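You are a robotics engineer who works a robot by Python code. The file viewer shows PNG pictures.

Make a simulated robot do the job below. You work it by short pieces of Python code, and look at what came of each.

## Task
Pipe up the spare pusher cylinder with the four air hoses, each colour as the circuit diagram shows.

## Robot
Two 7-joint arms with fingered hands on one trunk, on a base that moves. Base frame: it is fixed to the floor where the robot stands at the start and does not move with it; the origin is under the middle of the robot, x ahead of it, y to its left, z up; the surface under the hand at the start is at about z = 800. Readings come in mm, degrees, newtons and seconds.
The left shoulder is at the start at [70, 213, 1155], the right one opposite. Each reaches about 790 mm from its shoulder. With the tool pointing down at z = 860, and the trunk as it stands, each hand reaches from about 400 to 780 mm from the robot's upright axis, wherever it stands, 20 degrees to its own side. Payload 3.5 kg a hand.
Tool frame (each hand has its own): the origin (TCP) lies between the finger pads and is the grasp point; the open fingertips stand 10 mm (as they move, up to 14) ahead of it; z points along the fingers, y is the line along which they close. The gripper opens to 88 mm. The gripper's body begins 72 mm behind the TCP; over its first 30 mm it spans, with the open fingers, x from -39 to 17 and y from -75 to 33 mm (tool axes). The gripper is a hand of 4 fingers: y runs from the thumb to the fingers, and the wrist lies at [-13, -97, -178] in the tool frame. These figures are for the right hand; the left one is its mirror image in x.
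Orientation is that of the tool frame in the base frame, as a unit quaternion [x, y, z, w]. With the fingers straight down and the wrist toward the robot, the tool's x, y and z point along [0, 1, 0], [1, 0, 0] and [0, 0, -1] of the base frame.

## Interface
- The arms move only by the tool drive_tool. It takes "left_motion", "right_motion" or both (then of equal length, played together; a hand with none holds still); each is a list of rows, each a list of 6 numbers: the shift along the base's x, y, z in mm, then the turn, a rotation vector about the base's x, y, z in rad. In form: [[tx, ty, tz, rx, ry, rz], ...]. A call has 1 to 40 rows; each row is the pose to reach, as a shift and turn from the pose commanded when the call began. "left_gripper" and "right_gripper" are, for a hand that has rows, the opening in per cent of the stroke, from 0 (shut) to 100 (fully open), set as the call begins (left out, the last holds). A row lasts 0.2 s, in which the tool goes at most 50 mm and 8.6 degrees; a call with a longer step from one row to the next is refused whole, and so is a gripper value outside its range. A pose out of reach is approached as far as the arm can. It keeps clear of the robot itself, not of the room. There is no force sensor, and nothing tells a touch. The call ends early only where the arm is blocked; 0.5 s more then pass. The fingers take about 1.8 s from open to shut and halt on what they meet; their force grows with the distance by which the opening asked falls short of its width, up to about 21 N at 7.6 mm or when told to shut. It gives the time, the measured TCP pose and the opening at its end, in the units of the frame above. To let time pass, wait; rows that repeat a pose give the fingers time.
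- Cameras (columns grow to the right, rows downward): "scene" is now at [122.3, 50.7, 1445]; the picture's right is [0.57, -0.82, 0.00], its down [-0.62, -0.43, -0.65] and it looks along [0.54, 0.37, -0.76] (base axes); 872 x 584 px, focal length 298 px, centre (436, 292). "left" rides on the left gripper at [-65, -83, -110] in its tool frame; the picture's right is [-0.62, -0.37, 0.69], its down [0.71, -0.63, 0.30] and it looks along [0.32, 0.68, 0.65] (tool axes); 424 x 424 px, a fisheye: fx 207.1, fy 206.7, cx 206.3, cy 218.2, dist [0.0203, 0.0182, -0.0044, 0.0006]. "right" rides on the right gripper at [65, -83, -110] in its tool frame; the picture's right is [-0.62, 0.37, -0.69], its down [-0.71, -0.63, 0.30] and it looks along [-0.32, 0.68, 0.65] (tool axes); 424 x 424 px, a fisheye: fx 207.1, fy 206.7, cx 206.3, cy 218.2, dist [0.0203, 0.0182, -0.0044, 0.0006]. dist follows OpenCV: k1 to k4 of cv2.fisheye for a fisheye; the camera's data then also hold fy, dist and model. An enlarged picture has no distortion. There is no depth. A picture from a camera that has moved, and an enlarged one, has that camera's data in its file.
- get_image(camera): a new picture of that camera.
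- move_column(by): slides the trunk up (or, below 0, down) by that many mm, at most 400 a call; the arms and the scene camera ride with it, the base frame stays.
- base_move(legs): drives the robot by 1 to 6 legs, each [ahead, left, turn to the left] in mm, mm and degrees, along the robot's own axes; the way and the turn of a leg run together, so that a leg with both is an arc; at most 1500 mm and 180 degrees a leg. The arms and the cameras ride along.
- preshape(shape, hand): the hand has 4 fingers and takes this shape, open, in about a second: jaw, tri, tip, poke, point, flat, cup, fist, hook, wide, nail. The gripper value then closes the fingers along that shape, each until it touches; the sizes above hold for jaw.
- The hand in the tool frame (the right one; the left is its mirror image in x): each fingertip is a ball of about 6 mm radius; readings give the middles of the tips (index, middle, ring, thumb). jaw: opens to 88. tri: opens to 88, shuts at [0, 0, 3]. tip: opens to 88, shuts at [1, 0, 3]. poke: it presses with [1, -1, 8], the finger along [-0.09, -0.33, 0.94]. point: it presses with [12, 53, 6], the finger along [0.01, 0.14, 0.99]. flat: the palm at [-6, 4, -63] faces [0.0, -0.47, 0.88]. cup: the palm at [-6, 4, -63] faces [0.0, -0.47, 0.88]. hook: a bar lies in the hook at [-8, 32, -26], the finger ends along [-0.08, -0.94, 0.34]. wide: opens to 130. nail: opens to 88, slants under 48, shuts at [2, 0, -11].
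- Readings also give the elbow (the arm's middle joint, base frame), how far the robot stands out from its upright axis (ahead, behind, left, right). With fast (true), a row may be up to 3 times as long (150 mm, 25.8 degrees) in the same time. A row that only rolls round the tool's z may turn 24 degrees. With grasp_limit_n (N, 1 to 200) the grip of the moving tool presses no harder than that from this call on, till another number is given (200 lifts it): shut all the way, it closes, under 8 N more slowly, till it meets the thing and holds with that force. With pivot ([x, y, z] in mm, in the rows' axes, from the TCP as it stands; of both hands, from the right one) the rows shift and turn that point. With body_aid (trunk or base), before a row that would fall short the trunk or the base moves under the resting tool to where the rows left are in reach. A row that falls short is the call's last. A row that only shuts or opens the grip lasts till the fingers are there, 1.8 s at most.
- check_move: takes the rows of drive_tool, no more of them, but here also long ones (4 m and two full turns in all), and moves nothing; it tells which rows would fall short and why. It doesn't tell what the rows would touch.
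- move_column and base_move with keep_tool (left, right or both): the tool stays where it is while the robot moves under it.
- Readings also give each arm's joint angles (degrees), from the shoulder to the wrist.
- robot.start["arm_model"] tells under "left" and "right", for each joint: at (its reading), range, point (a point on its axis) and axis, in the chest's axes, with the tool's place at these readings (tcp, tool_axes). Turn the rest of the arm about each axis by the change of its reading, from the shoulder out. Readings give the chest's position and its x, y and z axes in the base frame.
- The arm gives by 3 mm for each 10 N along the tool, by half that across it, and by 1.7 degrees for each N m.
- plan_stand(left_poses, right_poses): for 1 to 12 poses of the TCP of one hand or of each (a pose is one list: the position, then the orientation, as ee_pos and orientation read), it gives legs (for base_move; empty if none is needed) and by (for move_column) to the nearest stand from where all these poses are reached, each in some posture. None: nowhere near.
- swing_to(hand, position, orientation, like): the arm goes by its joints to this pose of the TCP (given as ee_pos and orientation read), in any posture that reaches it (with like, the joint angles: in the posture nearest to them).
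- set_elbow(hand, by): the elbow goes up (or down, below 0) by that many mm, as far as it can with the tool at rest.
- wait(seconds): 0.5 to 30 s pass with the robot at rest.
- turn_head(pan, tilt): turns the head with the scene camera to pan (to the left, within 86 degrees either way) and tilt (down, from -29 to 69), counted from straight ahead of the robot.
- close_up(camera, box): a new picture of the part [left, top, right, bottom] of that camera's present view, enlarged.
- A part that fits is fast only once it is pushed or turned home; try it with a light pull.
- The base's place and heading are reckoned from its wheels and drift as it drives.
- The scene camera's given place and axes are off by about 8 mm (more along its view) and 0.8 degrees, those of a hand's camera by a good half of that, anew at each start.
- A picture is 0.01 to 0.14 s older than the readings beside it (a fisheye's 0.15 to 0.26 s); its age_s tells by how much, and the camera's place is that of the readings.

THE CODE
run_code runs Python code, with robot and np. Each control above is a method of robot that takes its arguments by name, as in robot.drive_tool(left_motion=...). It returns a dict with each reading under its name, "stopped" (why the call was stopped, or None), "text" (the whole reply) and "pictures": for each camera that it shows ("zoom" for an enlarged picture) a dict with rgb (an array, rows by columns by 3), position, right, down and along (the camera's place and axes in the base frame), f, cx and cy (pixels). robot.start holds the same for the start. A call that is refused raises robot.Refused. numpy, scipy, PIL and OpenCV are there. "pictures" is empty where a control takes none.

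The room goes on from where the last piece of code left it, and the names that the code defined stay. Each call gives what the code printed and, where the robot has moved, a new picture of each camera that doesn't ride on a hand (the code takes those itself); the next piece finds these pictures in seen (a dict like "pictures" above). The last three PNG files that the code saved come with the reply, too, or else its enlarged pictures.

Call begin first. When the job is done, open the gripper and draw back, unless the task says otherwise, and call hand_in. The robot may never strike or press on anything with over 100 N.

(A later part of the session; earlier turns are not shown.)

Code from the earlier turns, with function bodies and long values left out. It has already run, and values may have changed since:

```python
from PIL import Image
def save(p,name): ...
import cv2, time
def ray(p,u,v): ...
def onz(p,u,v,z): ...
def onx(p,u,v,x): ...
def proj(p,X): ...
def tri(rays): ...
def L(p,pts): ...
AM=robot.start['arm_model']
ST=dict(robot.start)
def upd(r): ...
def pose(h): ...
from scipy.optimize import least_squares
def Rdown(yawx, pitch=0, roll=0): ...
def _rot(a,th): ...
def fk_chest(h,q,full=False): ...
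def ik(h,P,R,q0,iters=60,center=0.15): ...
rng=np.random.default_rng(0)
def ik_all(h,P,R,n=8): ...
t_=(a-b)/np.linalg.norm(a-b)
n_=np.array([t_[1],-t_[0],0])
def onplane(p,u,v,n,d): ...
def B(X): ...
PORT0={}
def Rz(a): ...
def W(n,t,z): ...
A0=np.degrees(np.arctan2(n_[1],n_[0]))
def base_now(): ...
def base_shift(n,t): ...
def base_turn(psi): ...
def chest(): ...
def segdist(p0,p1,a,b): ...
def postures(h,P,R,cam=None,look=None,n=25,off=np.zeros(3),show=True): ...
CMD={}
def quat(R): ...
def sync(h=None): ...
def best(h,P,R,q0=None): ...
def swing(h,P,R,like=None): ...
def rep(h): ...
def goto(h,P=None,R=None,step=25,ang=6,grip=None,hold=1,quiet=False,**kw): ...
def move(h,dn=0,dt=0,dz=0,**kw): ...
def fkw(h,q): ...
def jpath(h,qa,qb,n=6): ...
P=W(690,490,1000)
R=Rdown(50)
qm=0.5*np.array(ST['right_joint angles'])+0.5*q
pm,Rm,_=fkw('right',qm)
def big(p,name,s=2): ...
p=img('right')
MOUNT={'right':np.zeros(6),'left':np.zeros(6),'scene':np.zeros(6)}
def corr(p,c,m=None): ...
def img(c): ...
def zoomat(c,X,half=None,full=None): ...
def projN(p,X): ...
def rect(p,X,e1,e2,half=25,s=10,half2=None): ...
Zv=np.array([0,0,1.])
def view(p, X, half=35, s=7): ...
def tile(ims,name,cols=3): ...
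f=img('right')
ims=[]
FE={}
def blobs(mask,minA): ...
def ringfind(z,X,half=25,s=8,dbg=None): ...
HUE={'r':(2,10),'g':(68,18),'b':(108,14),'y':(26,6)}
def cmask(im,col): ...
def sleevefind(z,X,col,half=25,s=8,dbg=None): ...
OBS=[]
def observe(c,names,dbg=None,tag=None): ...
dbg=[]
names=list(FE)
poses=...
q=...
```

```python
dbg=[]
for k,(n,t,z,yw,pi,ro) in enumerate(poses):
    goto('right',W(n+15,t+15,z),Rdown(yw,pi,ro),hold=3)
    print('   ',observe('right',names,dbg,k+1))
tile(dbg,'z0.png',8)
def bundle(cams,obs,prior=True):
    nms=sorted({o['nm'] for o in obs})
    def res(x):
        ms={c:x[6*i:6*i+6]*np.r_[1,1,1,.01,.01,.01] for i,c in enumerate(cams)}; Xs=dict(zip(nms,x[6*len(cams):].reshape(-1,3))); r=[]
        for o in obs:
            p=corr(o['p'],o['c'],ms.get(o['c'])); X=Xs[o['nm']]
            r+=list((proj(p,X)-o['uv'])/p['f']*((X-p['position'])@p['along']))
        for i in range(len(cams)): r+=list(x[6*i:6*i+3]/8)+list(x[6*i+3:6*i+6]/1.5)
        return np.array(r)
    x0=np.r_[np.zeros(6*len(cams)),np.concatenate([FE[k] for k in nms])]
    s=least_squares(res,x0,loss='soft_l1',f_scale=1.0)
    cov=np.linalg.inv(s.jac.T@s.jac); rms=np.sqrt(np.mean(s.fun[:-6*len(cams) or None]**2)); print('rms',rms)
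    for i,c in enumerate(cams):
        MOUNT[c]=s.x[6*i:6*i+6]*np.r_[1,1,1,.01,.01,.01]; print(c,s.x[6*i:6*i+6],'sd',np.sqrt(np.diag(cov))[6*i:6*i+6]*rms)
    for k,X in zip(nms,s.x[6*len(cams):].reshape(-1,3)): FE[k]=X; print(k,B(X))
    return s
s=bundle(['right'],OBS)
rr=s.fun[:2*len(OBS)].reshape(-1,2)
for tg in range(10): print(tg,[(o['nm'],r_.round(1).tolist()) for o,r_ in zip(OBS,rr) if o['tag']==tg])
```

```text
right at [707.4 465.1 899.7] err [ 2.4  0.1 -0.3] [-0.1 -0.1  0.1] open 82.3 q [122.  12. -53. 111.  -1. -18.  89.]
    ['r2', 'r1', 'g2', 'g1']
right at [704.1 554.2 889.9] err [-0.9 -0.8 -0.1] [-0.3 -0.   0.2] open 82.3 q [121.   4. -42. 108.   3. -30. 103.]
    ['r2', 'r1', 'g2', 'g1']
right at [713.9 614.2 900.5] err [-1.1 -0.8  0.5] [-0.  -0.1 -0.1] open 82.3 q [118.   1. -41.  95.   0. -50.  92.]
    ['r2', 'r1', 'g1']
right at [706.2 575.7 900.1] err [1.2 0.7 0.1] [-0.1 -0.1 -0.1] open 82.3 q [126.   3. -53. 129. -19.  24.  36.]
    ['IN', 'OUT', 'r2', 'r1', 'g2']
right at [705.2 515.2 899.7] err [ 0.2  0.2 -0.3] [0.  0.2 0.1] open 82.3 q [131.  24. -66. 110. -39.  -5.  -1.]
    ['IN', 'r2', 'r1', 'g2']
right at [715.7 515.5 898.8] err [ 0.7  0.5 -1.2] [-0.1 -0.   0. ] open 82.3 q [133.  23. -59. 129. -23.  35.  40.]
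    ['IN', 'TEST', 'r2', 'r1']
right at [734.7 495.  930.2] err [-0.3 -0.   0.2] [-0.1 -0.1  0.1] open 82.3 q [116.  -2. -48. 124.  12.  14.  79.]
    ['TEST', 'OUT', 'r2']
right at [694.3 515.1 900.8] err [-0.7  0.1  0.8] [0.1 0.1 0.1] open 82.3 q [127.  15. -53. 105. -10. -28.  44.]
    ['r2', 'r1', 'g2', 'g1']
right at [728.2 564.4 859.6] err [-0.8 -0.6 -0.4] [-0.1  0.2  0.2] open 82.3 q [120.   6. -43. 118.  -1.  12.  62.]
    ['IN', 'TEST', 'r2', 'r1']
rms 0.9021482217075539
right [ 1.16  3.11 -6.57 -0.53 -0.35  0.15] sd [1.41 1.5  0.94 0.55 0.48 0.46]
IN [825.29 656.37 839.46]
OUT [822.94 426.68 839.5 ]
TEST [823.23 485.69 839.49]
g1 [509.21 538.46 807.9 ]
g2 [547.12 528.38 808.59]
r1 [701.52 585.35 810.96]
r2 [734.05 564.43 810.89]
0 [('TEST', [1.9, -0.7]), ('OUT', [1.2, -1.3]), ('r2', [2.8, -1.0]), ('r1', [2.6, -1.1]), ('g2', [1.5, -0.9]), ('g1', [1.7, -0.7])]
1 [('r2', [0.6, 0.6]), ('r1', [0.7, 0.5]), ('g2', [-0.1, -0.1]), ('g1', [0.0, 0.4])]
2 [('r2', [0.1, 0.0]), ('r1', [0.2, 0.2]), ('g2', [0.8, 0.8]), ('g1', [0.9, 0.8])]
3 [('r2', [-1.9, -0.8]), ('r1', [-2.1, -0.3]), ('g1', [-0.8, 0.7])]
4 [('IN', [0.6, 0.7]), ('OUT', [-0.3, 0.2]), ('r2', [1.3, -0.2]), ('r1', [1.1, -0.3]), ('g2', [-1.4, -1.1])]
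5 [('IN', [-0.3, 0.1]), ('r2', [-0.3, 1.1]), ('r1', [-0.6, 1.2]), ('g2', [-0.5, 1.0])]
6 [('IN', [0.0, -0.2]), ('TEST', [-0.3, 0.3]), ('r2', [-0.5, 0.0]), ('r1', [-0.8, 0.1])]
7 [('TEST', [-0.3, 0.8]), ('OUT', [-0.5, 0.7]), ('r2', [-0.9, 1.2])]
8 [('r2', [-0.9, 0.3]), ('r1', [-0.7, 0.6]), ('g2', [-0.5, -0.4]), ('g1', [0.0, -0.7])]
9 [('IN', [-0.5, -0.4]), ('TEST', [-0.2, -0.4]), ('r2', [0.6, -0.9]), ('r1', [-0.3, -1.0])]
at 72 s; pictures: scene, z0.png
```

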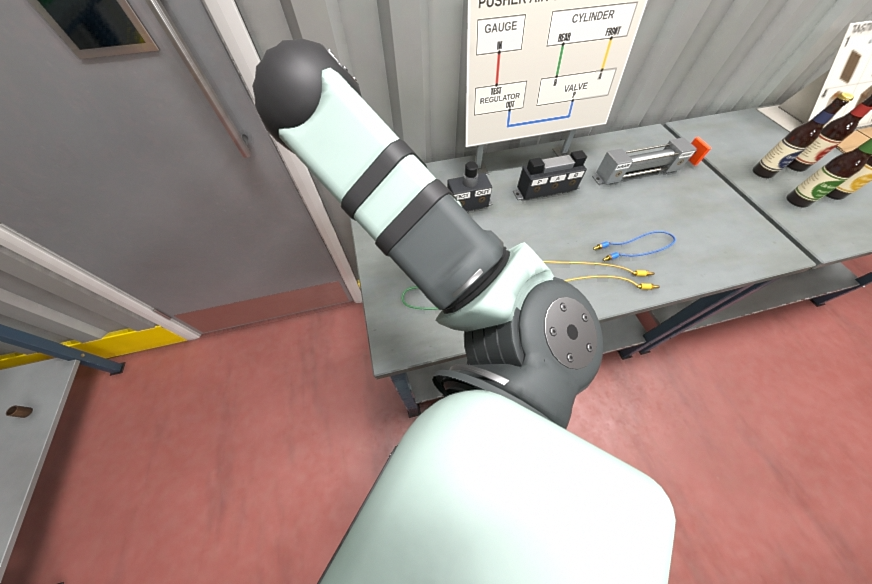

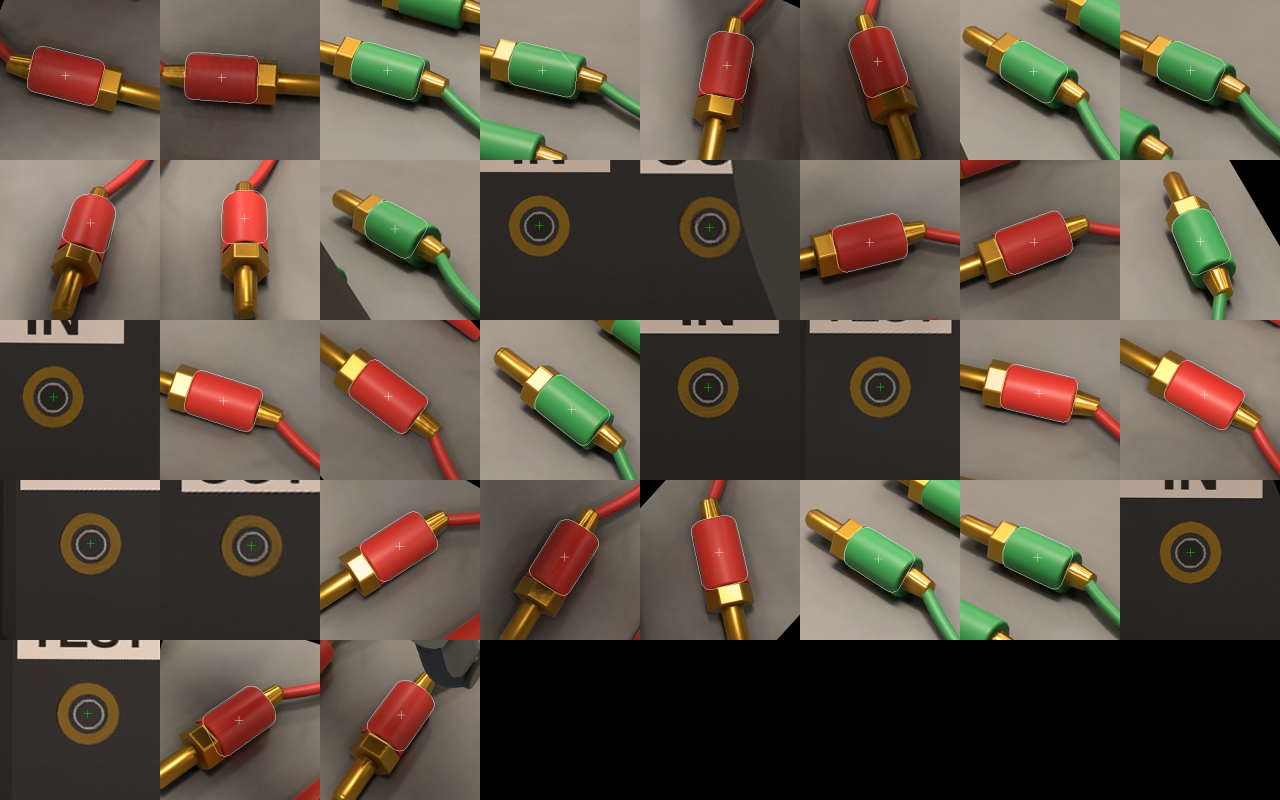

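```python
def cam_in_tool(h):
    P,R=pose(h); p=robot.get_image(camera=h)['pictures'][h]
    return R.T@(p['position']-P), R.T@np.c_[p['right'],p['down'],p['along']]
CT={h:cam_in_tool(h) for h in('left','right')}; print(CT)
cmds=[(W(660,500,900),Rdown(50))]+[(W(n+15,t+15,z),Rdown(yw,pi,ro)) for n,t,z,yw,pi,ro in poses]
def withcmd(o,Pc,Rc,w=1):
    o2=dict(o); p=dict(o['p']); oo,A=p['raw']
    p['raw']=(w*(Pc+Rc@CT[o['c']][0])+(1-w)*oo, w*(Rc@CT[o['c']][1])+(1-w)*A); o2['p']=p; return o2
for w in(1,0.5):
    O2=[withcmd(o,*cmds[o['tag']],w) for o in OBS]
    s=bundle(['right'],O2)
    rr=s.fun[:2*len(OBS)].reshape(-1,2)
    print([np.mean([r_ for o,r_ in zip(OBS,rr) if o['tag']==tg],axis=0).round(1).tolist() for tg in range(10)])
```

```text
{'left': (array([ -65.76,  -81.3 , -109.55]), array([[-0.62,  0.71,  0.33],
       [-0.37, -0.63,  0.68],
       [ 0.69,  0.3 ,  0.65]])), 'right': (array([  66.27,  -82.38, -110.37]), array([[-0.62, -0.71, -0.32],
       [ 0.37, -0.63,  0.68],
       [-0.69,  0.3 ,  0.65]]))}
rms 0.7161011691849856
right [-0.45  4.66 -5.14 -0.51  0.04  0.31] sd [1.04 1.13 0.69 0.42 0.35 0.32]
IN [822.82 656.36 840.55]
OUT [822.37 425.84 838.04]
TEST [820.88 487.67 840.12]
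g1 [508.56 539.62 806.29]
g2 [546.87 529.71 807.85]
r1 [700.85 586.01 809.81]
r2 [733.2  565.15 809.79]
[[0.9, -0.7], [-0.1, 0.2], [0.7, 0.1], [-0.6, 0.9], [0.0, -0.3], [-0.4, 0.8], [0.5, -0.5], [-0.4, 0.7], [-1.1, -0.1], [-0.2, 0.1]]
rms 0.7453943149571393
right [ 0.48  3.83 -5.75 -0.54 -0.19  0.25] sd [1.09 1.19 0.73 0.44 0.38 0.35]
IN [824.11 656.27 840.03]
OUT [822.8  426.   838.56]
TEST [821.96 486.71 839.86]
g1 [508.98 539.   807.17]
g2 [547.05 529.01 808.25]
r1 [701.2  585.62 810.45]
r2 [733.59 564.76 810.46]
[[1.4, -0.8], [0.1, 0.3], [0.6, 0.3], [-1.1, 0.3], [0.2, -0.2], [-0.4, 0.8], [0.0, -0.2], [-0.5, 0.8], [-0.8, -0.1], [-0.1, -0.3]]
at 72 s; pictures: none, as the robot has not moved
```

```python
CT['right']=(np.array([65,-83,-110.]),np.mean([cmds[o['tag']][1].T@o['p']['raw'][1] for o in OBS],axis=0))
Mx=np.diag([-1,1,1.]); CT['left']=(Mx@CT['right'][0],Mx@CT['right'][1]@Mx); print(CT)
O2=[withcmd(o,*cmds[o['tag']],0.8) for o in OBS]; s=bundle(['right'],O2)
WCMD=0.8
def fixp(p,c):
    p=dict(p); o,A=np.array(p['position']),np.c_[p['right'],p['down'],p['along']]
    if c in CMD:
        Pc,Rc=CMD[c]; o2=Pc+Rc@CT[c][0]
        if np.linalg.norm(o2-o)<3.5: o=WCMD*o2+(1-WCMD)*o; A=WCMD*Rc@CT[c][1]+(1-WCMD)*A
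        elif WCMD: print('(camera off its command by',B(o-o2).round(1),')')
    p['raw']=(o,A); return corr(p,c)
def img(c): return fixp(robot.get_image(camera=c)['pictures'][c],c)
def zoomat(c,X,half=None,full=None):
    full=img(c) if full is None else full
    u,v=proj(full,X); H,Wd=full['rgb'].shape[:2]
    hw=(Wd/12 if half is None else max(Wd/14,half/np.linalg.norm(X-full['position'])*full['f'])); hh=hw*H/Wd
    if not(0<u<Wd and 0<v<H): return None
    u=np.clip(u,hw,Wd-hw); v=np.clip(v,hh,H-hh)
    z=dict(robot.close_up(camera=c,box=[float(u-hw),float(v-hh),float(u+hw),float(v+hh)])['pictures']['zoom']); z['raw']=full['raw']
    return corr(z,c)
def grid(im,s,stepmm=5):
    im=im.copy(); H,Wd=im.shape[:2]; cx,cy=Wd//2,H//2
    for i in range(-20,21):
        for j in range(-20,21):
            x=int(cx+i*stepmm*s);y=int(cy+j*stepmm*s)
            if 0<=x<Wd and 0<=y<H: cv2.circle(im,(x,y),1,(0,255,255) if(i%2==0 and j%2==0) else (0,0,255),-1)
    cv2.drawMarker(im,(cx,cy),(0,255,0),0,14); return im
def hd(a): return np.array([np.cos(np.radians(a)),np.sin(np.radians(a)),0])
Rg=Rdown(66)
goto('right',FE['r2']-Rg@np.array([50,-60,0])+[0,0,45],Rg,hold=3,grip=32)
d=hd(66); X=FE['r2']+7*d
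z=zoomat('right',X,34)
Image.fromarray(grid(rect(z,X,d,np.cross(d,Zv),35,14,20),14)).save('z0.png')
print(B(z['position']),B(X))
```

```text
{'left': (array([ -65.,  -83., -110.]), array([[-0.62,  0.72,  0.32],
       [-0.37, -0.63,  0.68],
       [ 0.69,  0.3 ,  0.65]])), 'right': (array([  65.,  -83., -110.]), array([[-0.62, -0.72, -0.32],
       [ 0.37, -0.63,  0.68],
       [-0.69,  0.3 ,  0.65]]))}
rms 0.7106399453816198
right [-0.26  3.22 -5.55 -0.53 -0.04  0.42] sd [1.02 1.12 0.68 0.42 0.35 0.32]
IN [823.32 656.31 840.38]
OUT [822.56 425.88 838.22]
TEST [821.28 487.32 840.04]
g1 [508.71 539.34 806.64]
g2 [546.95 529.41 808.03]
r1 [700.98 585.85 810.11]
r2 [733.33 564.99 810.11]
right at [755.7 488.7 855.7] err [ 0.6 -1.3  0.6] [-0.2  0.1 -0.2] open 25.7 q [119.  21. -52. 111. -11.  17.  44.]
[717.86 593.04 967.49] [737.25 570.79 810.11]
at 74 s; pictures: scene, z0.png
```

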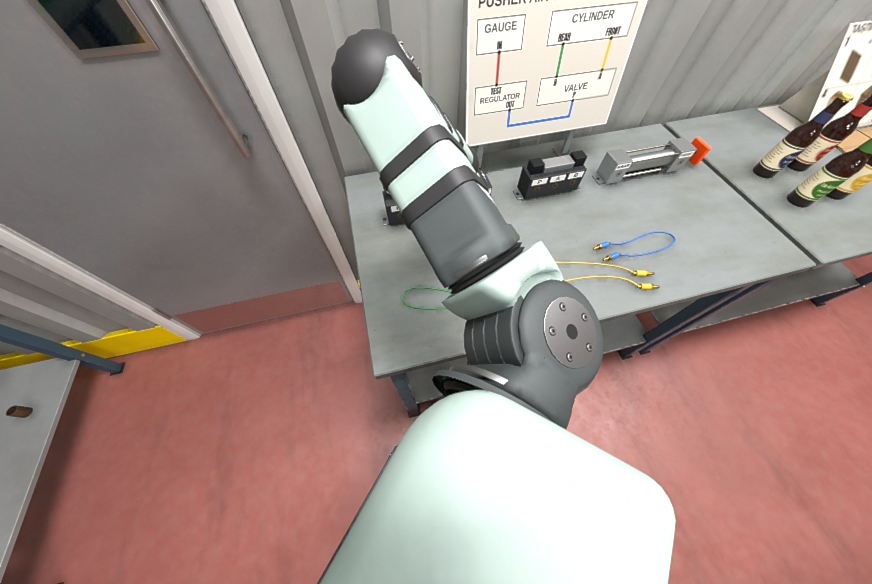

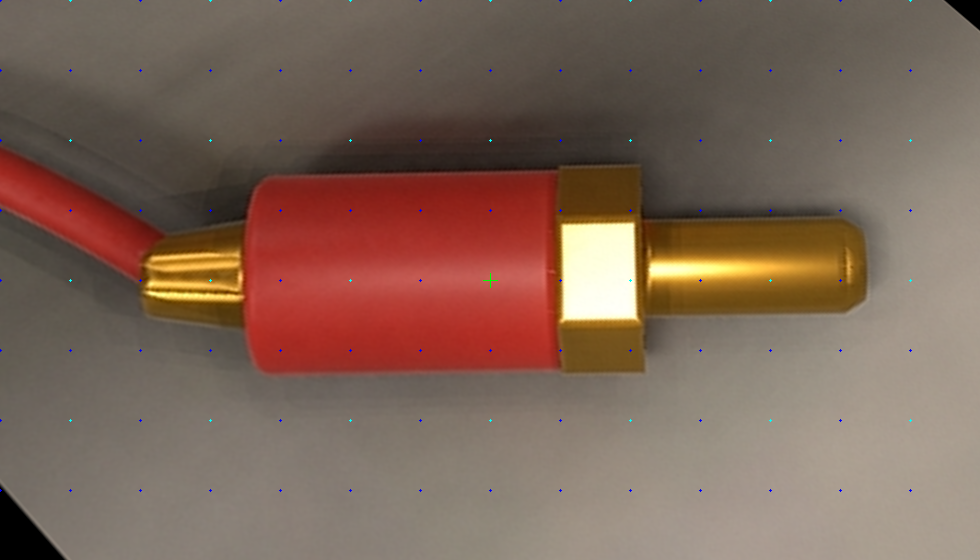

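```python
C_r2=X-6.3*d+0.43*np.cross(Zv,d); print(B(C_r2))
def handpts(h,P,R):
    sx=1 if h=='right' else -1
    L=[((0,0,0),15),((0,35,-45),30),((-10,-20,-85),45),((-13,-60,-130),48),((-13,-97,-178),50),((65,-83,-110),36)]
    return [(P+R@(np.array(p)*[sx,1,1]),r) for p,r in L]
def armpts(h,q):
    P,R,pts=fkw(h,q); o=handpts(h,P,R)
    for i,j,r in((2,3,60),(3,4,52),(4,5,48)):
        for s in(0,.33,.66,1): o.append((pts[i]*(1-s)+pts[j]*s,r))
    return o
def watch(h,target,campos,others,n=12,q0=None,zmin=835,nmax=None):
    rg=np.array(AM[h]['range']); sx=1 if h=='left' else -1
    want=np.array([sx*0.45,-0.1,1.]); want/=np.linalg.norm(want)
    OP=np.array([p for p,r in others]);OR=np.array([r for p,r in others])
    nmax=nmax or FE_n()-60
    def res(q):
        P,R,pts=fkw(h,q); cp=P+R@CT[h][0]; A=R@CT[h][1]; dv=target-cp; dv/=np.linalg.norm(dv)
        r=list((cp-campos)/30)+list((A.T@dv-want)*6)
        mine=armpts(h,q); MP=np.array([p for p,_ in mine]); MR=np.array([x for _,x in mine])
        r+=list(np.maximum(0,zmin-(MP[:,2]-MR))/4)+list(np.maximum(0,MP@n_+MR-nmax)/4)
        D=np.linalg.norm(MP[:,None]-OP[None],axis=2)-MR[:,None]-OR[None]
        r+=list(np.maximum(0,50-D.min(1))/5)
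        r+=list(np.maximum(0,15-np.minimum(q-rg[:,0],rg[:,1]-q))/4)
        if q0 is not None: r+=list((q-q0)/100)
        return np.array(r)
    out=[]
    for k in range(n):
        qq=np.clip(q0,rg[:,0]+1,rg[:,1]-1) if(q0 is not None and k==0) else rg[:,0]+(rg[:,1]-rg[:,0])*rng.uniform(.15,.85,7)
        s=least_squares(res,qq,bounds=(rg[:,0],rg[:,1]),max_nfev=60,x_scale=30); out.append((s.cost,s.x))
    out.sort(key=lambda t:t[0])
    for c,q in out[:5]:
        P,R,pts=fkw(h,q); cp=P+R@CT[h][0]; dv=target-cp; dv/=np.linalg.norm(dv)
        print('%.1f'%c,q.round(),'cam',B(cp).round(),'tcp',B(P).round(),'elbow',B(pts[3]).round(),'dir',((R@CT[h][1]).T@dv))
    return [q for c,q in out]
def FE_n(): return NF
NF=822.
qr=ST['right_joint angles']
oth=[]
for Pq,Rq in((C_r2,Rdown(67)),(FE['TEST']-18*n_,Rdown(A0)),(FE['TEST']-100*n_,Rdown(A0))):
    q,e,m=best('right',Pq,Rq,qr); print(q.round(),e,m); oth+=armpts('right',q)
t0=time.time()
qs=watch('left',W(790,510,835),W(640,760,900),oth); print(time.time()-t0, ST['left_joint angles'])
```

```text
[733.37 565.81 810.11]
[120.  23. -28. 114.  14.  21.  51.] 1.7053025658242404e-13 30.300034453773534
[110.  26. -36.  77.  14. -37.  90.] 2.1268859807002749e-13 49.40157974126717
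[119.  22. -35. 101.  17. -22.  92.] 1.9691137908567693e-13 42.664227856713225
5.1 [ 59. -13.  86.  67.  18. -20.  81.] cam [576. 815. 909.] tcp [584. 663. 909.] elbow [ 246.  997. 1008.] dir [ 0.49 -0.17  0.86]
5.1 [ 59. -13.  86.  67.  18. -20.  81.] cam [576. 815. 909.] tcp [584. 663. 909.] elbow [ 246.  997. 1008.] dir [ 0.49 -0.17  0.86]
5.1 [ 59. -13.  86.  67.  18. -20.  81.] cam [576. 815. 909.] tcp [584. 663. 909.] elbow [ 246.  997. 1008.] dir [ 0.49 -0.17  0.86]
5.4 [ 55. -13.  93.  67.  26. -16.  72.] cam [576. 813. 914.] tcp [586. 661. 910.] elbow [240. 988. 993.] dir [ 0.47 -0.18  0.87]
8.9 [ 57. -14.  90.  58.  14.   5. -41.] cam [551. 784. 965.] tcp [641. 742. 850.] elbow [ 246.  991. 1004.] dir [ 0.57 -0.03  0.82]
1.9559226036071777 [169.8, 0.8, -75.3, 117.1, -55.7, -31.1, -31.9]
at 74 s; pictures: none, as the robot has not moved
```

```python
qL=qs[0]; PL,RL,_=fkw('left',qL)
qup,e,m=best('left',PL+W(-80,80,110),RL,qL); print(qup,e,m)
jpath('left',ST['left_joint angles'],qup,9)
```

```text
[ 75.74  11.45  86.44 105.21  14.31 -12.59  99.21] 2.8563464471519893e-13 34.452907346085155
0.0 tcp [  18. 1245. 1149.] cam [   7. 1140. 1259.] wrist [ -35. 1208. 1283.] elbow [  30.  956. 1443.] z [-0.  0. -1.]
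0.1 tcp [ 112. 1241. 1068.] cam [ 110. 1170. 1203.] wrist [  66. 1241. 1210.] elbow [  74. 1005. 1421.] z [-0.04 -0.28 -0.96]
0.2 tcp [ 196. 1195.  980.] cam [ 207. 1163. 1129.] wrist [ 158. 1230. 1120.] elbow [ 114. 1046. 1386.] z [-0.07 -0.52 -0.85]
0.4 tcp [ 267. 1112.  904.] cam [ 289. 1120. 1055.] wrist [ 233. 1178. 1034.] elbow [ 148. 1077. 1341.] z [-0.07 -0.73 -0.68]
0.5 tcp [ 324. 1004.  858.] cam [ 356. 1053.  999.] wrist [ 291. 1097.  970.] elbow [ 174. 1099. 1289.] z [-0.02 -0.88 -0.47]
0.6 tcp [372. 892. 853.] cam [407. 980. 973.] wrist [ 334. 1006.  941.] elbow [ 191. 1113. 1236.] z [ 0.08 -0.97 -0.24]
0.8 tcp [415. 799. 887.] cam [447. 920. 974.] wrist [367. 926. 949.] elbow [ 199. 1119. 1182.] z [ 0.23 -0.97  0.  ]
0.9 tcp [460. 745. 949.] cam [477. 889. 995.] wrist [395. 875. 984.] elbow [ 198. 1120. 1130.] z [ 0.42 -0.88  0.21]
1.0 tcp [ 504.  743. 1019.] cam [ 496.  895. 1019.] wrist [ 419.  865. 1031.] elbow [ 189. 1117. 1080.] z [ 0.63 -0.69  0.34]
at 74 s; pictures: none, as the robot has not moved
```

```python
qm=0.5*np.array(ST['left_joint angles'])+0.5*qup; pm,Rm,_=fkw('left',qm); pm=pm+W(-40,0,150)
qm,e,m=best('left',pm,Rm,qm); print(qm,e,m)
swing('left',pm,Rm,qm)
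swing('left',PL+W(-80,80,110),RL,qup)
goto('left',PL,RL,grip=8,hold=3)
f=img('left'); big(f,'z0.png')
goto('right',C_r2-1*hd(67)+[0,0,25],Rdown(67),hold=3)
def look(c,X,half=35,s=7,g=False):
    z=zoomat(c,X,half*1.1); im,e1,e2=view(z,X,half,s)
    return grid(im,s) if g else im
tile([look('left',C_r2+[0,0,10],45,6),look('right',C_r2+[0,0,10],45,6)],'z1.png')
print(ST['right_fingertips'])
```

```text
[144.83  37.26  30.87 124.44  21.95 -38.44  27.68] 1.4281732235759946e-13 19.560240535933858
left at [ 283.9 1004.3 1007.1] err [-0.   0.  -1.4] [ 0.1  0.2 -0.1] open 86.2 q [146.  36.  30. 125.  21. -38.  28.]
left at [ 503.6  742.6 1018.7] err [ 0.1  0.1 -0.1] [-0.1 -0.   0. ] open 86.2 q [ 75.  11.  87. 105.  15. -12.  99.]
left at [582.6 662.9 909.1] err [-1.   0.4  0.3] [-0.1 -0.2 -0.1] open 6.9 q [ 64. -14.  78.  69.   8. -21.  89.]
right at [732.4 565.  835.6] err [-0.4  0.1  0.5] [ 0.3  0.  -0.2] open 27.3 q [116.  10. -42. 117.  -3.  19.  56.]
[[6.5, 20.6, 3.0], [-7.2, 19.8, 3.2], [-20.4, -6.4, -45.1], [0.3, -20.9, 2.5]]
at 85 s; pictures: scene, z0.png, z1.png
```

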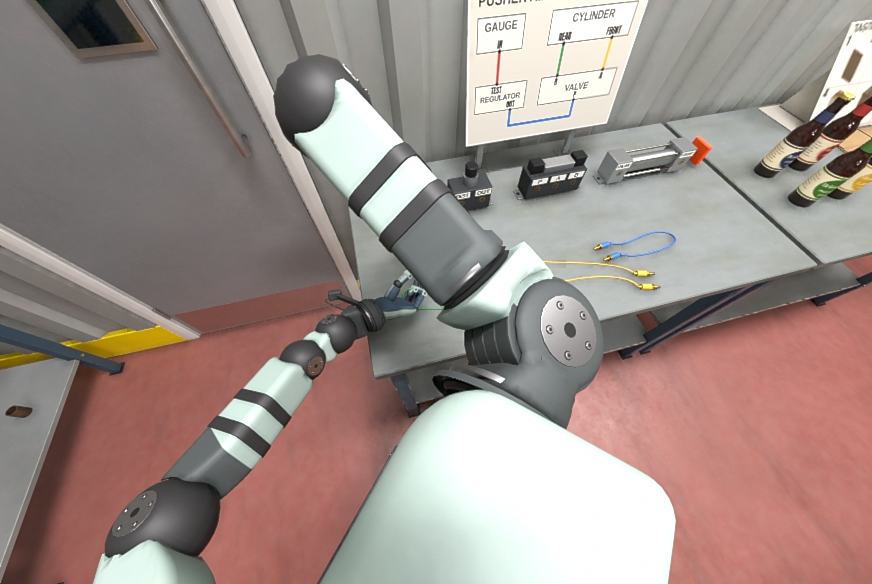

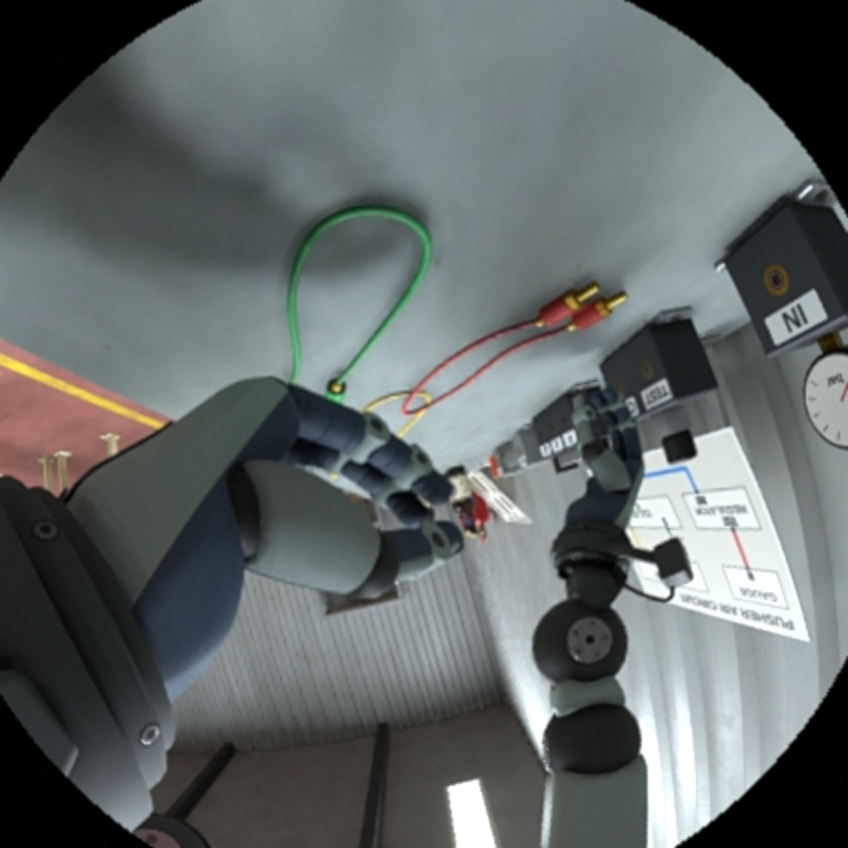

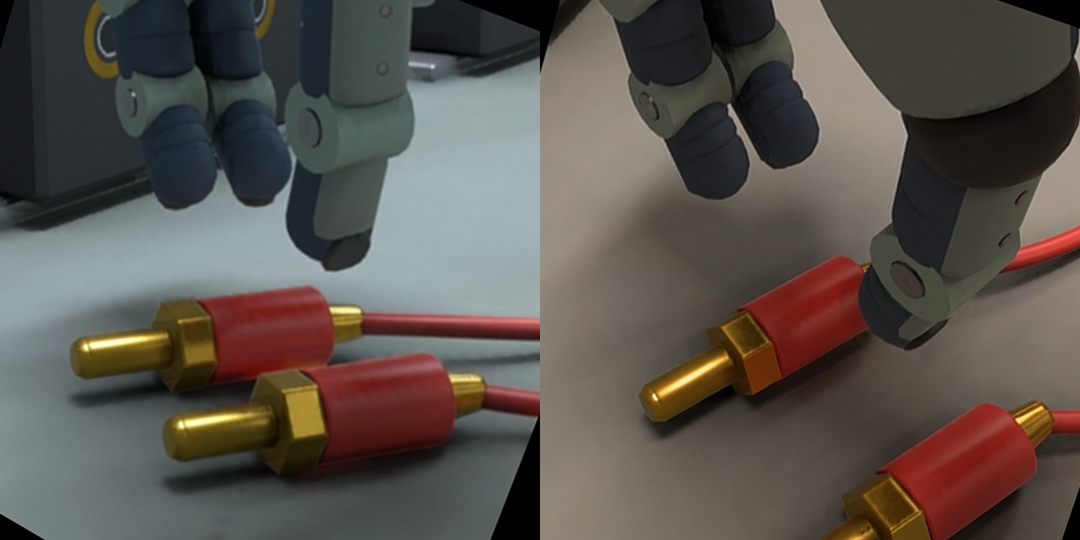

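```python
def tipsw(h):
    P,R=CMD[h]; return [P+R@np.array(t) for t in ST[h+'_fingertips']]
def look(c,X,half=35,s=7,g=False,marks=(),circ=()):
    z=zoomat(c,X,half*1.1); im,e1,e2=view(z,X,half,s); im=im.copy()
    o=z['position']; dd=X-o; D=np.linalg.norm(dd); dd/=D
    def px(Y):
        k=D/((Y-o)@dd); Yp=o+(Y-o)*k-X; return (int(round((Yp@e1+half)*s)),int(round((Yp@e2+half)*s))),k
    for Y in marks: cv2.drawMarker(im,px(Y)[0],(255,255,255),0,10)
    for Y,r in circ:
        c_,k=px(Y); cv2.circle(im,c_,int(r*k*s),(255,255,0),1)
    LV[c]=dict(z=z,X=X,e1=e1,e2=e2,half=half,s=s)
    return grid(im,s) if g else im
LV={}
def lray(c,u,v):
    L=LV[c] if isinstance(c,str) else c; Y=L['X']+L['e1']*(u/L['s']-L['half'])+L['e2']*(v/L['s']-L['half']); o=L['z']['position']; d=Y-o
    return o,d/np.linalg.norm(d)
move('right',dz=-20,step=8,hold=3)
cc=[(T,6) for i,T in enumerate(tipsw('right')) if i!=2]
tile([look('left',C_r2+[0,0,5],38,7,marks=[C_r2,C_r2+33.2*hd(67)]),look('right',C_r2+[0,0,5],38,7,circ=cc,marks=[C_r2,C_r2+33.2*hd(67)])],'z1.png')
```

```text
right at [733.4 564.8 814.5] err [ 0.6 -0.2 -0.6] [ 0.1  0.1 -0.2] open 27.3 q [113.  11. -40. 115.  -1.  20.  58.]
at 86 s; pictures: scene, z1.png
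```

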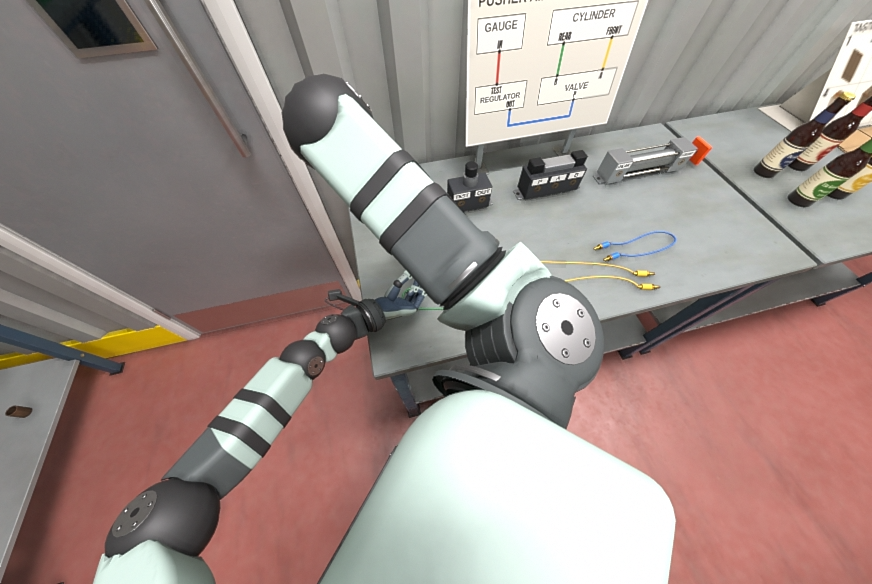

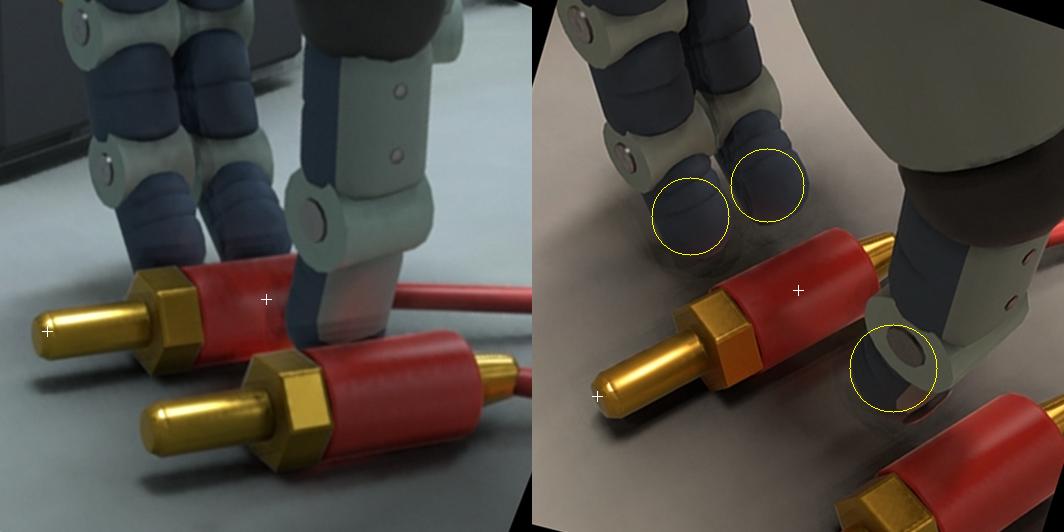

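```python
move('right',dz=-3,step=3,hold=3)
a=[look('left',C_r2+[0,0,5],38,7),look('right',C_r2+[0,0,5],38,7)]
goto('right',grip=0,hold=8); print(ST['right_fingertips'])
a+=[look('left',C_r2+[0,0,5],38,7),look('right',C_r2+[0,0,5],38,7)]
tile(a,'z1.png',2)
```

```text
right at [733.  565.3 812.1] err [ 0.2  0.4 -0. ] [ 0.3  0.  -0.2] open 27.3 q [112.  11. -39. 115.  -1.  20.  58.]
right at [733.  565.3 812. ] err [ 0.2  0.4 -0.1] [ 0.3  0.  -0.2] open 7.9 q [112.  11. -39. 115.  -1.  20.  58.]
[[8.2, 9.8, 2.6], [-5.5, 9.3, 2.3], [-21.1, -3.5, -55.6], [-0.7, -10.2, 2.0]]
at 90 s; pictures: scene, z1.png
```

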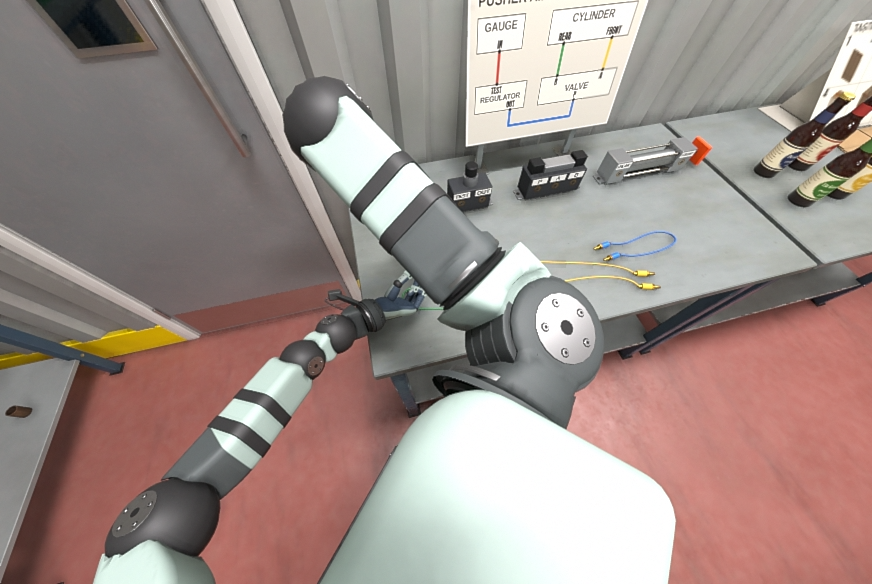

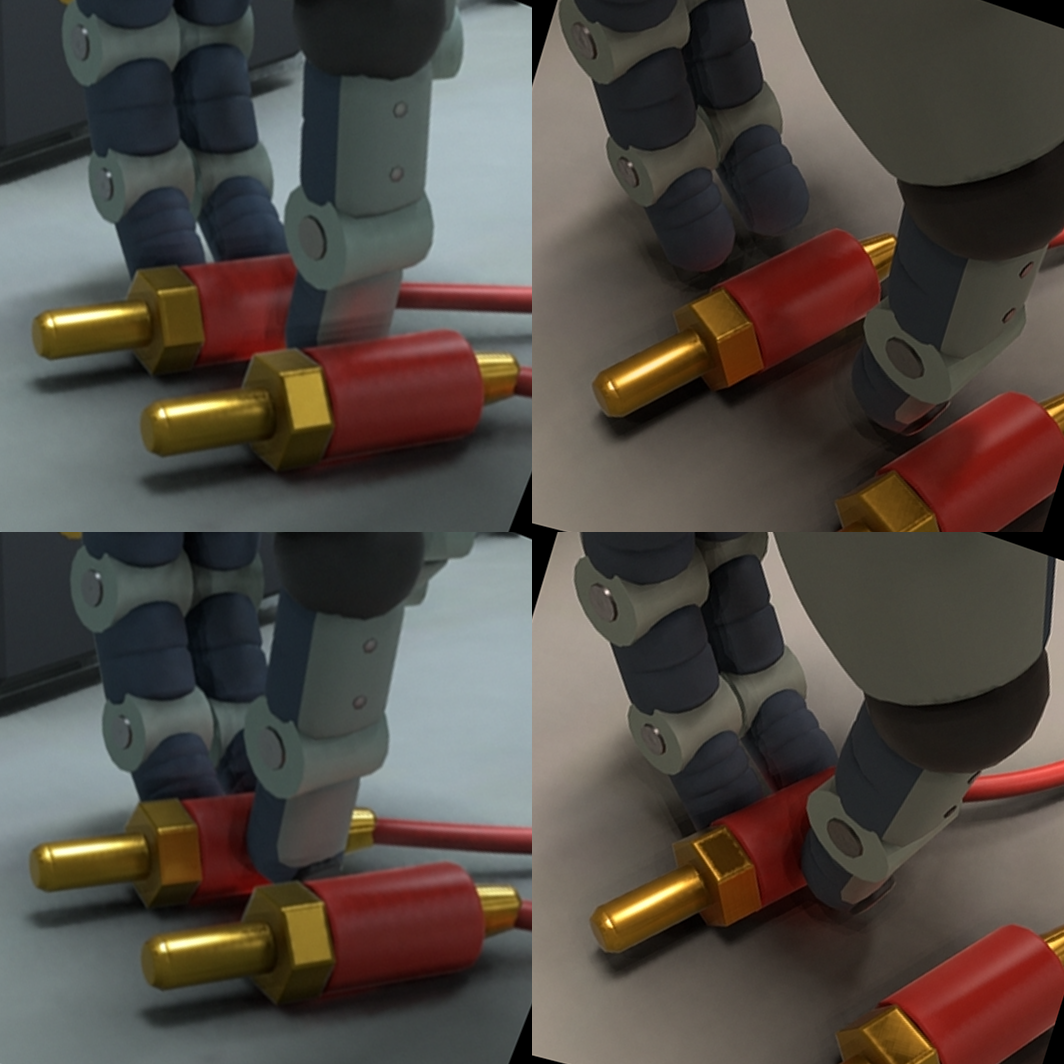

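```python
move('right',dz=30,step=6,hold=3); print(ST['right_fingertips'])
X=CMD['right'][0]+10*hd(67)
tile([look('left',X,38,7),look('right',X,38,7)],'z1.png',2)
```

```text
right at [731.1 565.6 841.6] err [-1.7  0.6 -0.5] [ 0.3  0.  -0.2] open 7.8 q [118.  10. -42. 118.  -3.  18.  55.]
[[8.2, 9.8, 2.6], [-5.5, 9.3, 2.3], [-21.1, -3.5, -55.6], [-0.7, -10.2, 2.0]]
at 92 s; pictures: scene, z1.png
```

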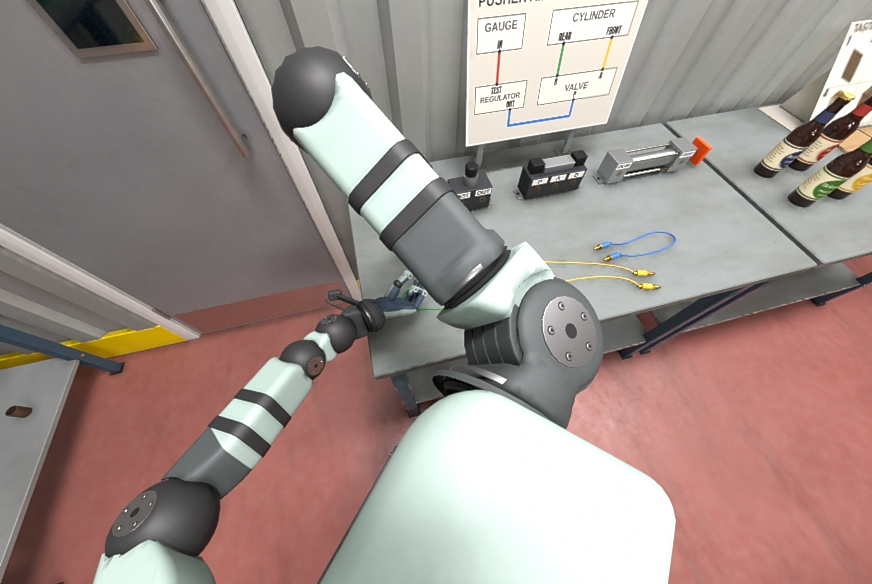

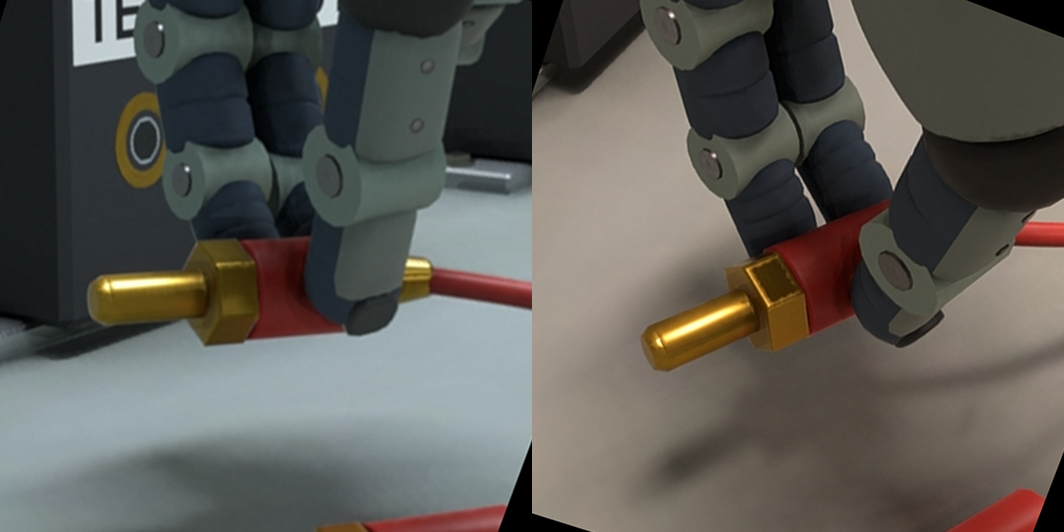

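```python
STIP=33.2
def sdf_stem(s,r):
    a=r-(3.35-1.3); b=s-(STIP-1.3)
    return np.hypot(np.maximum(a,0),np.maximum(b,0))+np.minimum(np.maximum(a,b),0)-1.3
def rayres(o,D,C,d,kind):
    ref=C+d*(27 if kind=='stem' else 0); l0=D@(ref-o); lam=l0[:,None]+np.linspace(-18,18,145)[None]
    Y=o+lam[...,None]*D[:,None]-C; s=Y@d; r=np.sqrt(np.maximum((Y*Y).sum(-1)-s*s,0))
    f=sdf_stem(s,r) if kind=='stem' else r-7.1
    i=f.argmin(1); k=np.arange(len(D)); return f[k,i],s[k,i]
def contours(z,X,col,half=32,s=10):
    im,e1,e2=view(z,X,half,s); hsv=cv2.cvtColor(cv2.GaussianBlur(im,(0,0),.8),cv2.COLOR_RGB2HSV).astype(int)
    br=(hsv[...,0]>12)&(hsv[...,0]<36)&(hsv[...,1]>115)&(hsv[...,2]>30); out={}
    for kind,m in(('stem',br),('sleeve',cmask(im,col)&(hsv[...,1]>110))):
        m=cv2.morphologyEx(m.astype(np.uint8),cv2.MORPH_CLOSE,np.ones((5,5),np.uint8))
        cs=[c[:,0] for c in cv2.findContours(m,cv2.RETR_EXTERNAL,cv2.CHAIN_APPROX_NONE)[0] if len(c)>60]
        uv=np.vstack(cs)[::3] if cs else np.zeros((0,2))
        Y=X+e1*(uv[:,:1]/s-half)+e2*(uv[:,1:]/s-half); D=Y-z['position']; D/=np.linalg.norm(D,axis=1)[:,None]
        out[kind]=(uv,D)
    return im.copy(),out,e1,e2
def fitplug(zs,C,d,col,smin=21,prior=(6,8),name='z1.png',gates=(4,2.5,1.2,0.7,0.5),extra=None):
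    C=C.copy(); d=d/np.linalg.norm(d); C0=C.copy(); d0=d.copy(); X=C+12*d
    data=[contours(z,X,col) for z in zs]
    u1=np.cross(Zv,d0);u1/=np.linalg.norm(u1);u2=np.cross(d0,u1)
    def unp(x):
        dd=d0+u1*x[3]/57.3+u2*x[4]/57.3; dd/=np.linalg.norm(dd); return C0+x[:3]+ (d0-dd)*15,dd
    x=np.zeros(5+len(zs))
    for g in gates:
        C,d=unp(x); sel=[]
        for j,(z,(im,o,_,_)) in enumerate(zip(zs,data)):
            for kind in('stem','sleeve'):
                uv,D=o[kind]
                if len(uv)==0: continue
                f,s=rayres(z['position'],D,C,d,kind)
                ok=(np.abs(f)<g)&((s>smin+(g>1)*2) if kind=='stem' else((s>-8)&(s<9)&(g<1.5)))
                if ok.sum()>3: sel.append((j,kind,uv[ok],D[ok]))
        def res(x):
            C,d=unp(x); r=[(rayres(zs[j]['position'],D,C,d,kind)[0]-x[5+j])/0.3 for j,kind,uv,D in sel]
            r+=[x[:3]/prior[0]*3,x[3:5]/prior[1]*3,x[5:]/0.1]
            if extra: r.append(extra(C,d))
            return np.concatenate(r)
        x=least_squares(res,x,loss='soft_l1',diff_step=None,max_nfev=12).x
    C,d=unp(x); ims=[]
    for j,(z,(im,o,e1,e2)) in enumerate(zip(zs,data)):
        for jj,kind,uv,D in sel:
            if jj==j:
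                for p in uv: im[p[1],p[0]]=(0,255,0)
        drawplug(im,z,X,e1,e2,32,10,C,d); ims.append(im)
    if name: tile(ims,name)
    return C,d
def drawplug(im,z,X,e1,e2,half,s,C,d):
    o=z['position']; dd=X-o; Dn=np.linalg.norm(dd); dd/=Dn; u1=np.cross(Zv,d);u1/=np.linalg.norm(u1);u2=np.cross(d,u1)
    th=np.linspace(0,2*np.pi,41)[:,None]
    for ss,r in((STIP,2.3),(17.2,3.35),(11.2,7.1),(-11.1,7.1)):
        Y=C+ss*d+r*(np.cos(th)*u1+np.sin(th)*u2); Yp=o+(Y-o)*(Dn/((Y-o)@dd))[:,None]-X
        pts=np.c_[(Yp@e1+half)*s,(Yp@e2+half)*s]
        cv2.polylines(im,[np.round(pts*16).astype(np.int32)],True,(0,255,255),1,cv2.LINE_AA,4)
def ang(d): b=B(d); return np.degrees(np.arctan2(b[1],b[0])).round(1),np.degrees(np.arcsin(b[2])).round(1)
Rn=Rdown(A0)
goto('right',FE['TEST']-(34+70)*n_+[0,0,3],Rn,step=15,ang=5,hold=3)
P,R=CMD['right']; Cg=P+R@np.array([1,0,3.]); dg=R[:,0]
zl=zoomat('left',Cg+12*dg,35); zr=zoomat('right',Cg+12*dg,35)
dbg=[]; Yl=ringfind(zoomat('left',FE['TEST'],30),FE['TEST'],dbg=dbg); Yr=ringfind(zoomat('right',FE['TEST'],30),FE['TEST'],dbg=dbg); print(B(FE['TEST']),None if Yl is None else B(Yl),None if Yr is None else B(Yr)); tile(dbg,'z0.png')
C,d=fitplug([zl,zr],Cg,dg,'r'); print(R.T@(C-P),ang(d),B(C+STIP*d))
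```

```text
right at [717.  487.8 842.5] err [-0.3  0.5 -0.5] [-0.3 -0.1 -0. ] open 7.6 q [117.  18. -40. 103.  10. -22.  96.]
[821.28 487.32 840.04] [821.28 492.48 841.13] [821.28 487.32 840.06]
[ 3.93 -0.75  4.61] (np.float64(-1.0), np.float64(0.8)) [754.4  487.52 838.91]
at 95 s; pictures: scene, z0.png, z1.png
```

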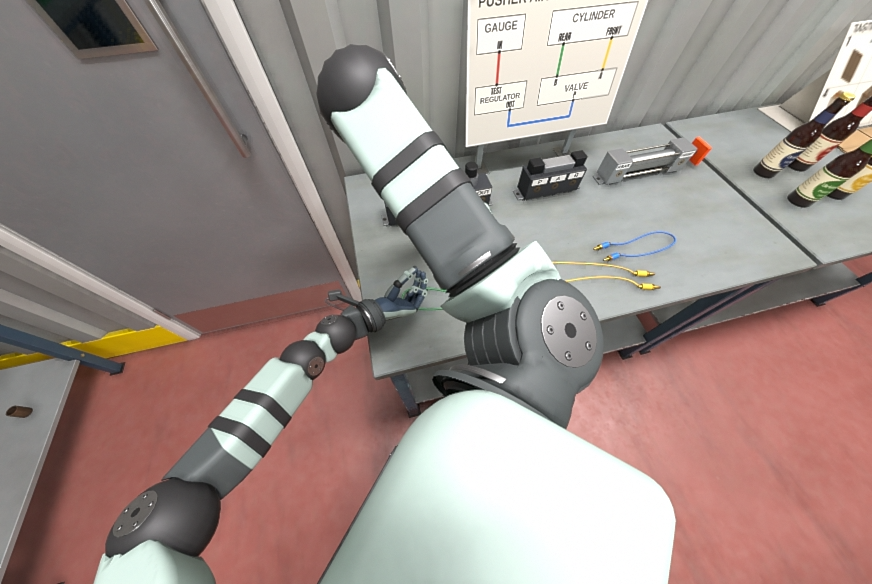

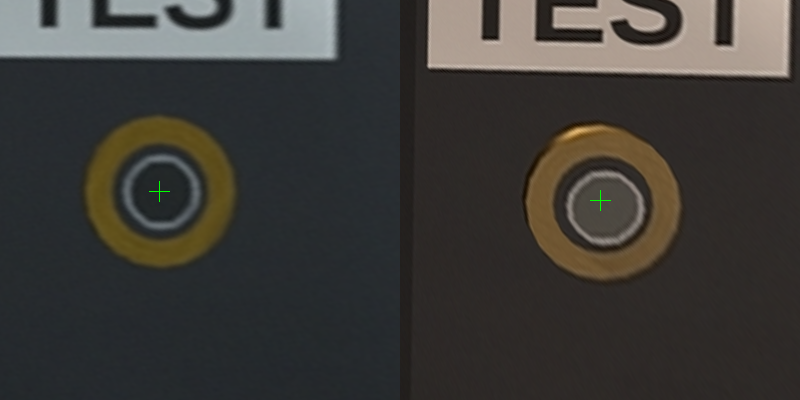

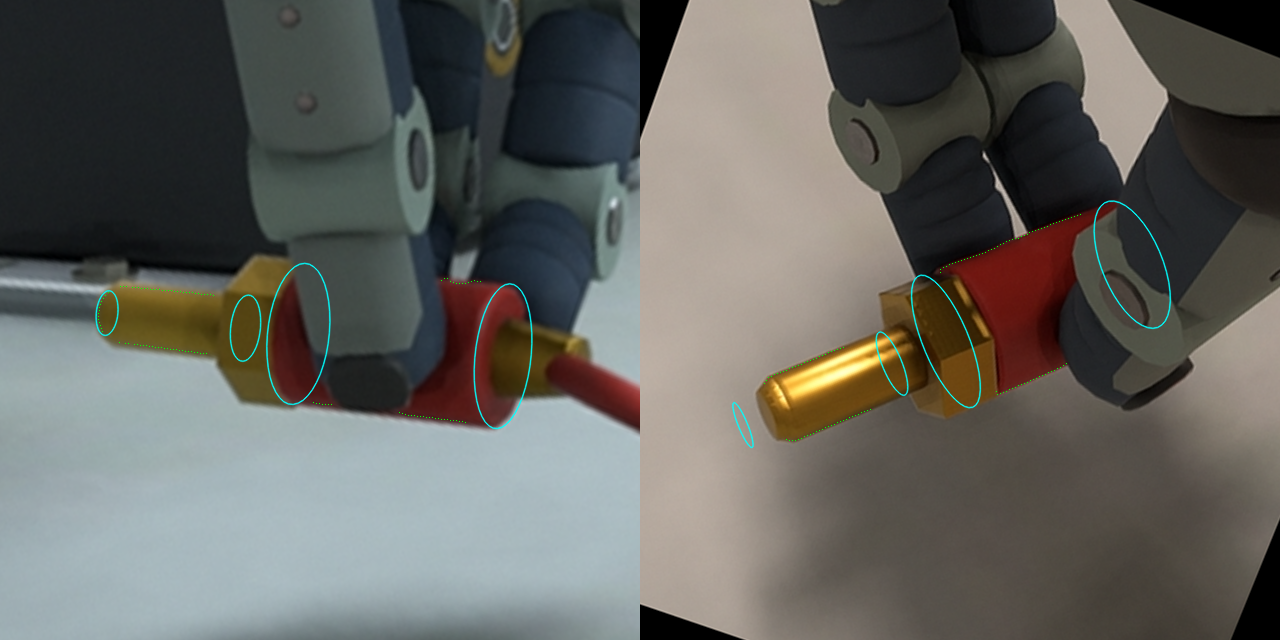

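```python
def anchor(c,nm):
    X=FE[nm]; z=zoomat(c,X,30); Y=ringfind(z,X)
    if Y is None: print('no ring'); return False
    a=Y-z['position'];a/=np.linalg.norm(a); b=X-z['position']; b/=np.linalg.norm(b)
    A=np.c_[z['right'],z['down'],z['along']]; w=A.T@np.cross(a,b)
    MOUNT[c][3:]=cv2.Rodrigues(cv2.Rodrigues(MOUNT[c][3:].copy())[0]@cv2.Rodrigues(w)[0])[0].ravel()
    print('anchor',c,nm,B(Y-X).round(2)); return True
anchor('left','TEST')
GR={'right':(np.array([1,0,4.]),np.array([1,0,0.]))}
def plugnow(h): P,R=CMD[h]; return P+R@GR[h][0],R@GR[h][1]
def measure(h,col,port=None,cams=('left','right'),**kw):
    C,d=plugnow(h); zs=[zoomat(c,C+12*d,35) for c in cams]
    C,d=fitplug(zs,C,d,col,**kw); P,R=CMD[h]; GR[h]=(R.T@(C-P),R.T@d)
    print('in hand',GR[h][0],GR[h][1].round(3),'dir',ang(d),'tip-port',None if port is None else B(C+STIP*d-FE[port]).round(2))
    return C,d
C,d=measure('right','r','TEST',name='z0.png')
PAX=hd(A0+0.3)
def aim(h,port,gap,dt=0,dz=0,turn=True,**kw):
    P,R=CMD[h]; c,dl=GR[h]
    if turn: R=cv2.Rodrigues(np.cross(R@dl,PAX))[0]@R
    tip=FE[port]-gap*PAX+W(0,dt,dz)
    return goto(h,tip-R@(c+STIP*dl),R,**kw)
aim('right','TEST',24,step=12,hold=3)
anchor('left','TEST')
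C,d=measure('right','r','TEST')
```

```text
anchor left TEST [-0.    5.05  1.18]
in hand [ 1.86 -1.2   4.92] [0.99 0.12 0.01] dir (np.float64(-6.7), np.float64(-0.6)) tip-port [-69.17  -2.67  -2.27]
right at [761. 486. 845.] err [-1.3  0.4  0.1] [-0.3 -0.   0. ] open 6.8 q [115.  20. -41.  95.   8. -22.  90.]
anchor left TEST [-0.    0.12  0.2 ]
in hand [ 1.35 -0.68  5.23] [0.99 0.11 0.02] dir (np.float64(0.4), np.float64(-0.3)) tip-port [-24.43  -0.64  -0.52]
at 97 s; pictures: scene, z0.png, z1.png
```

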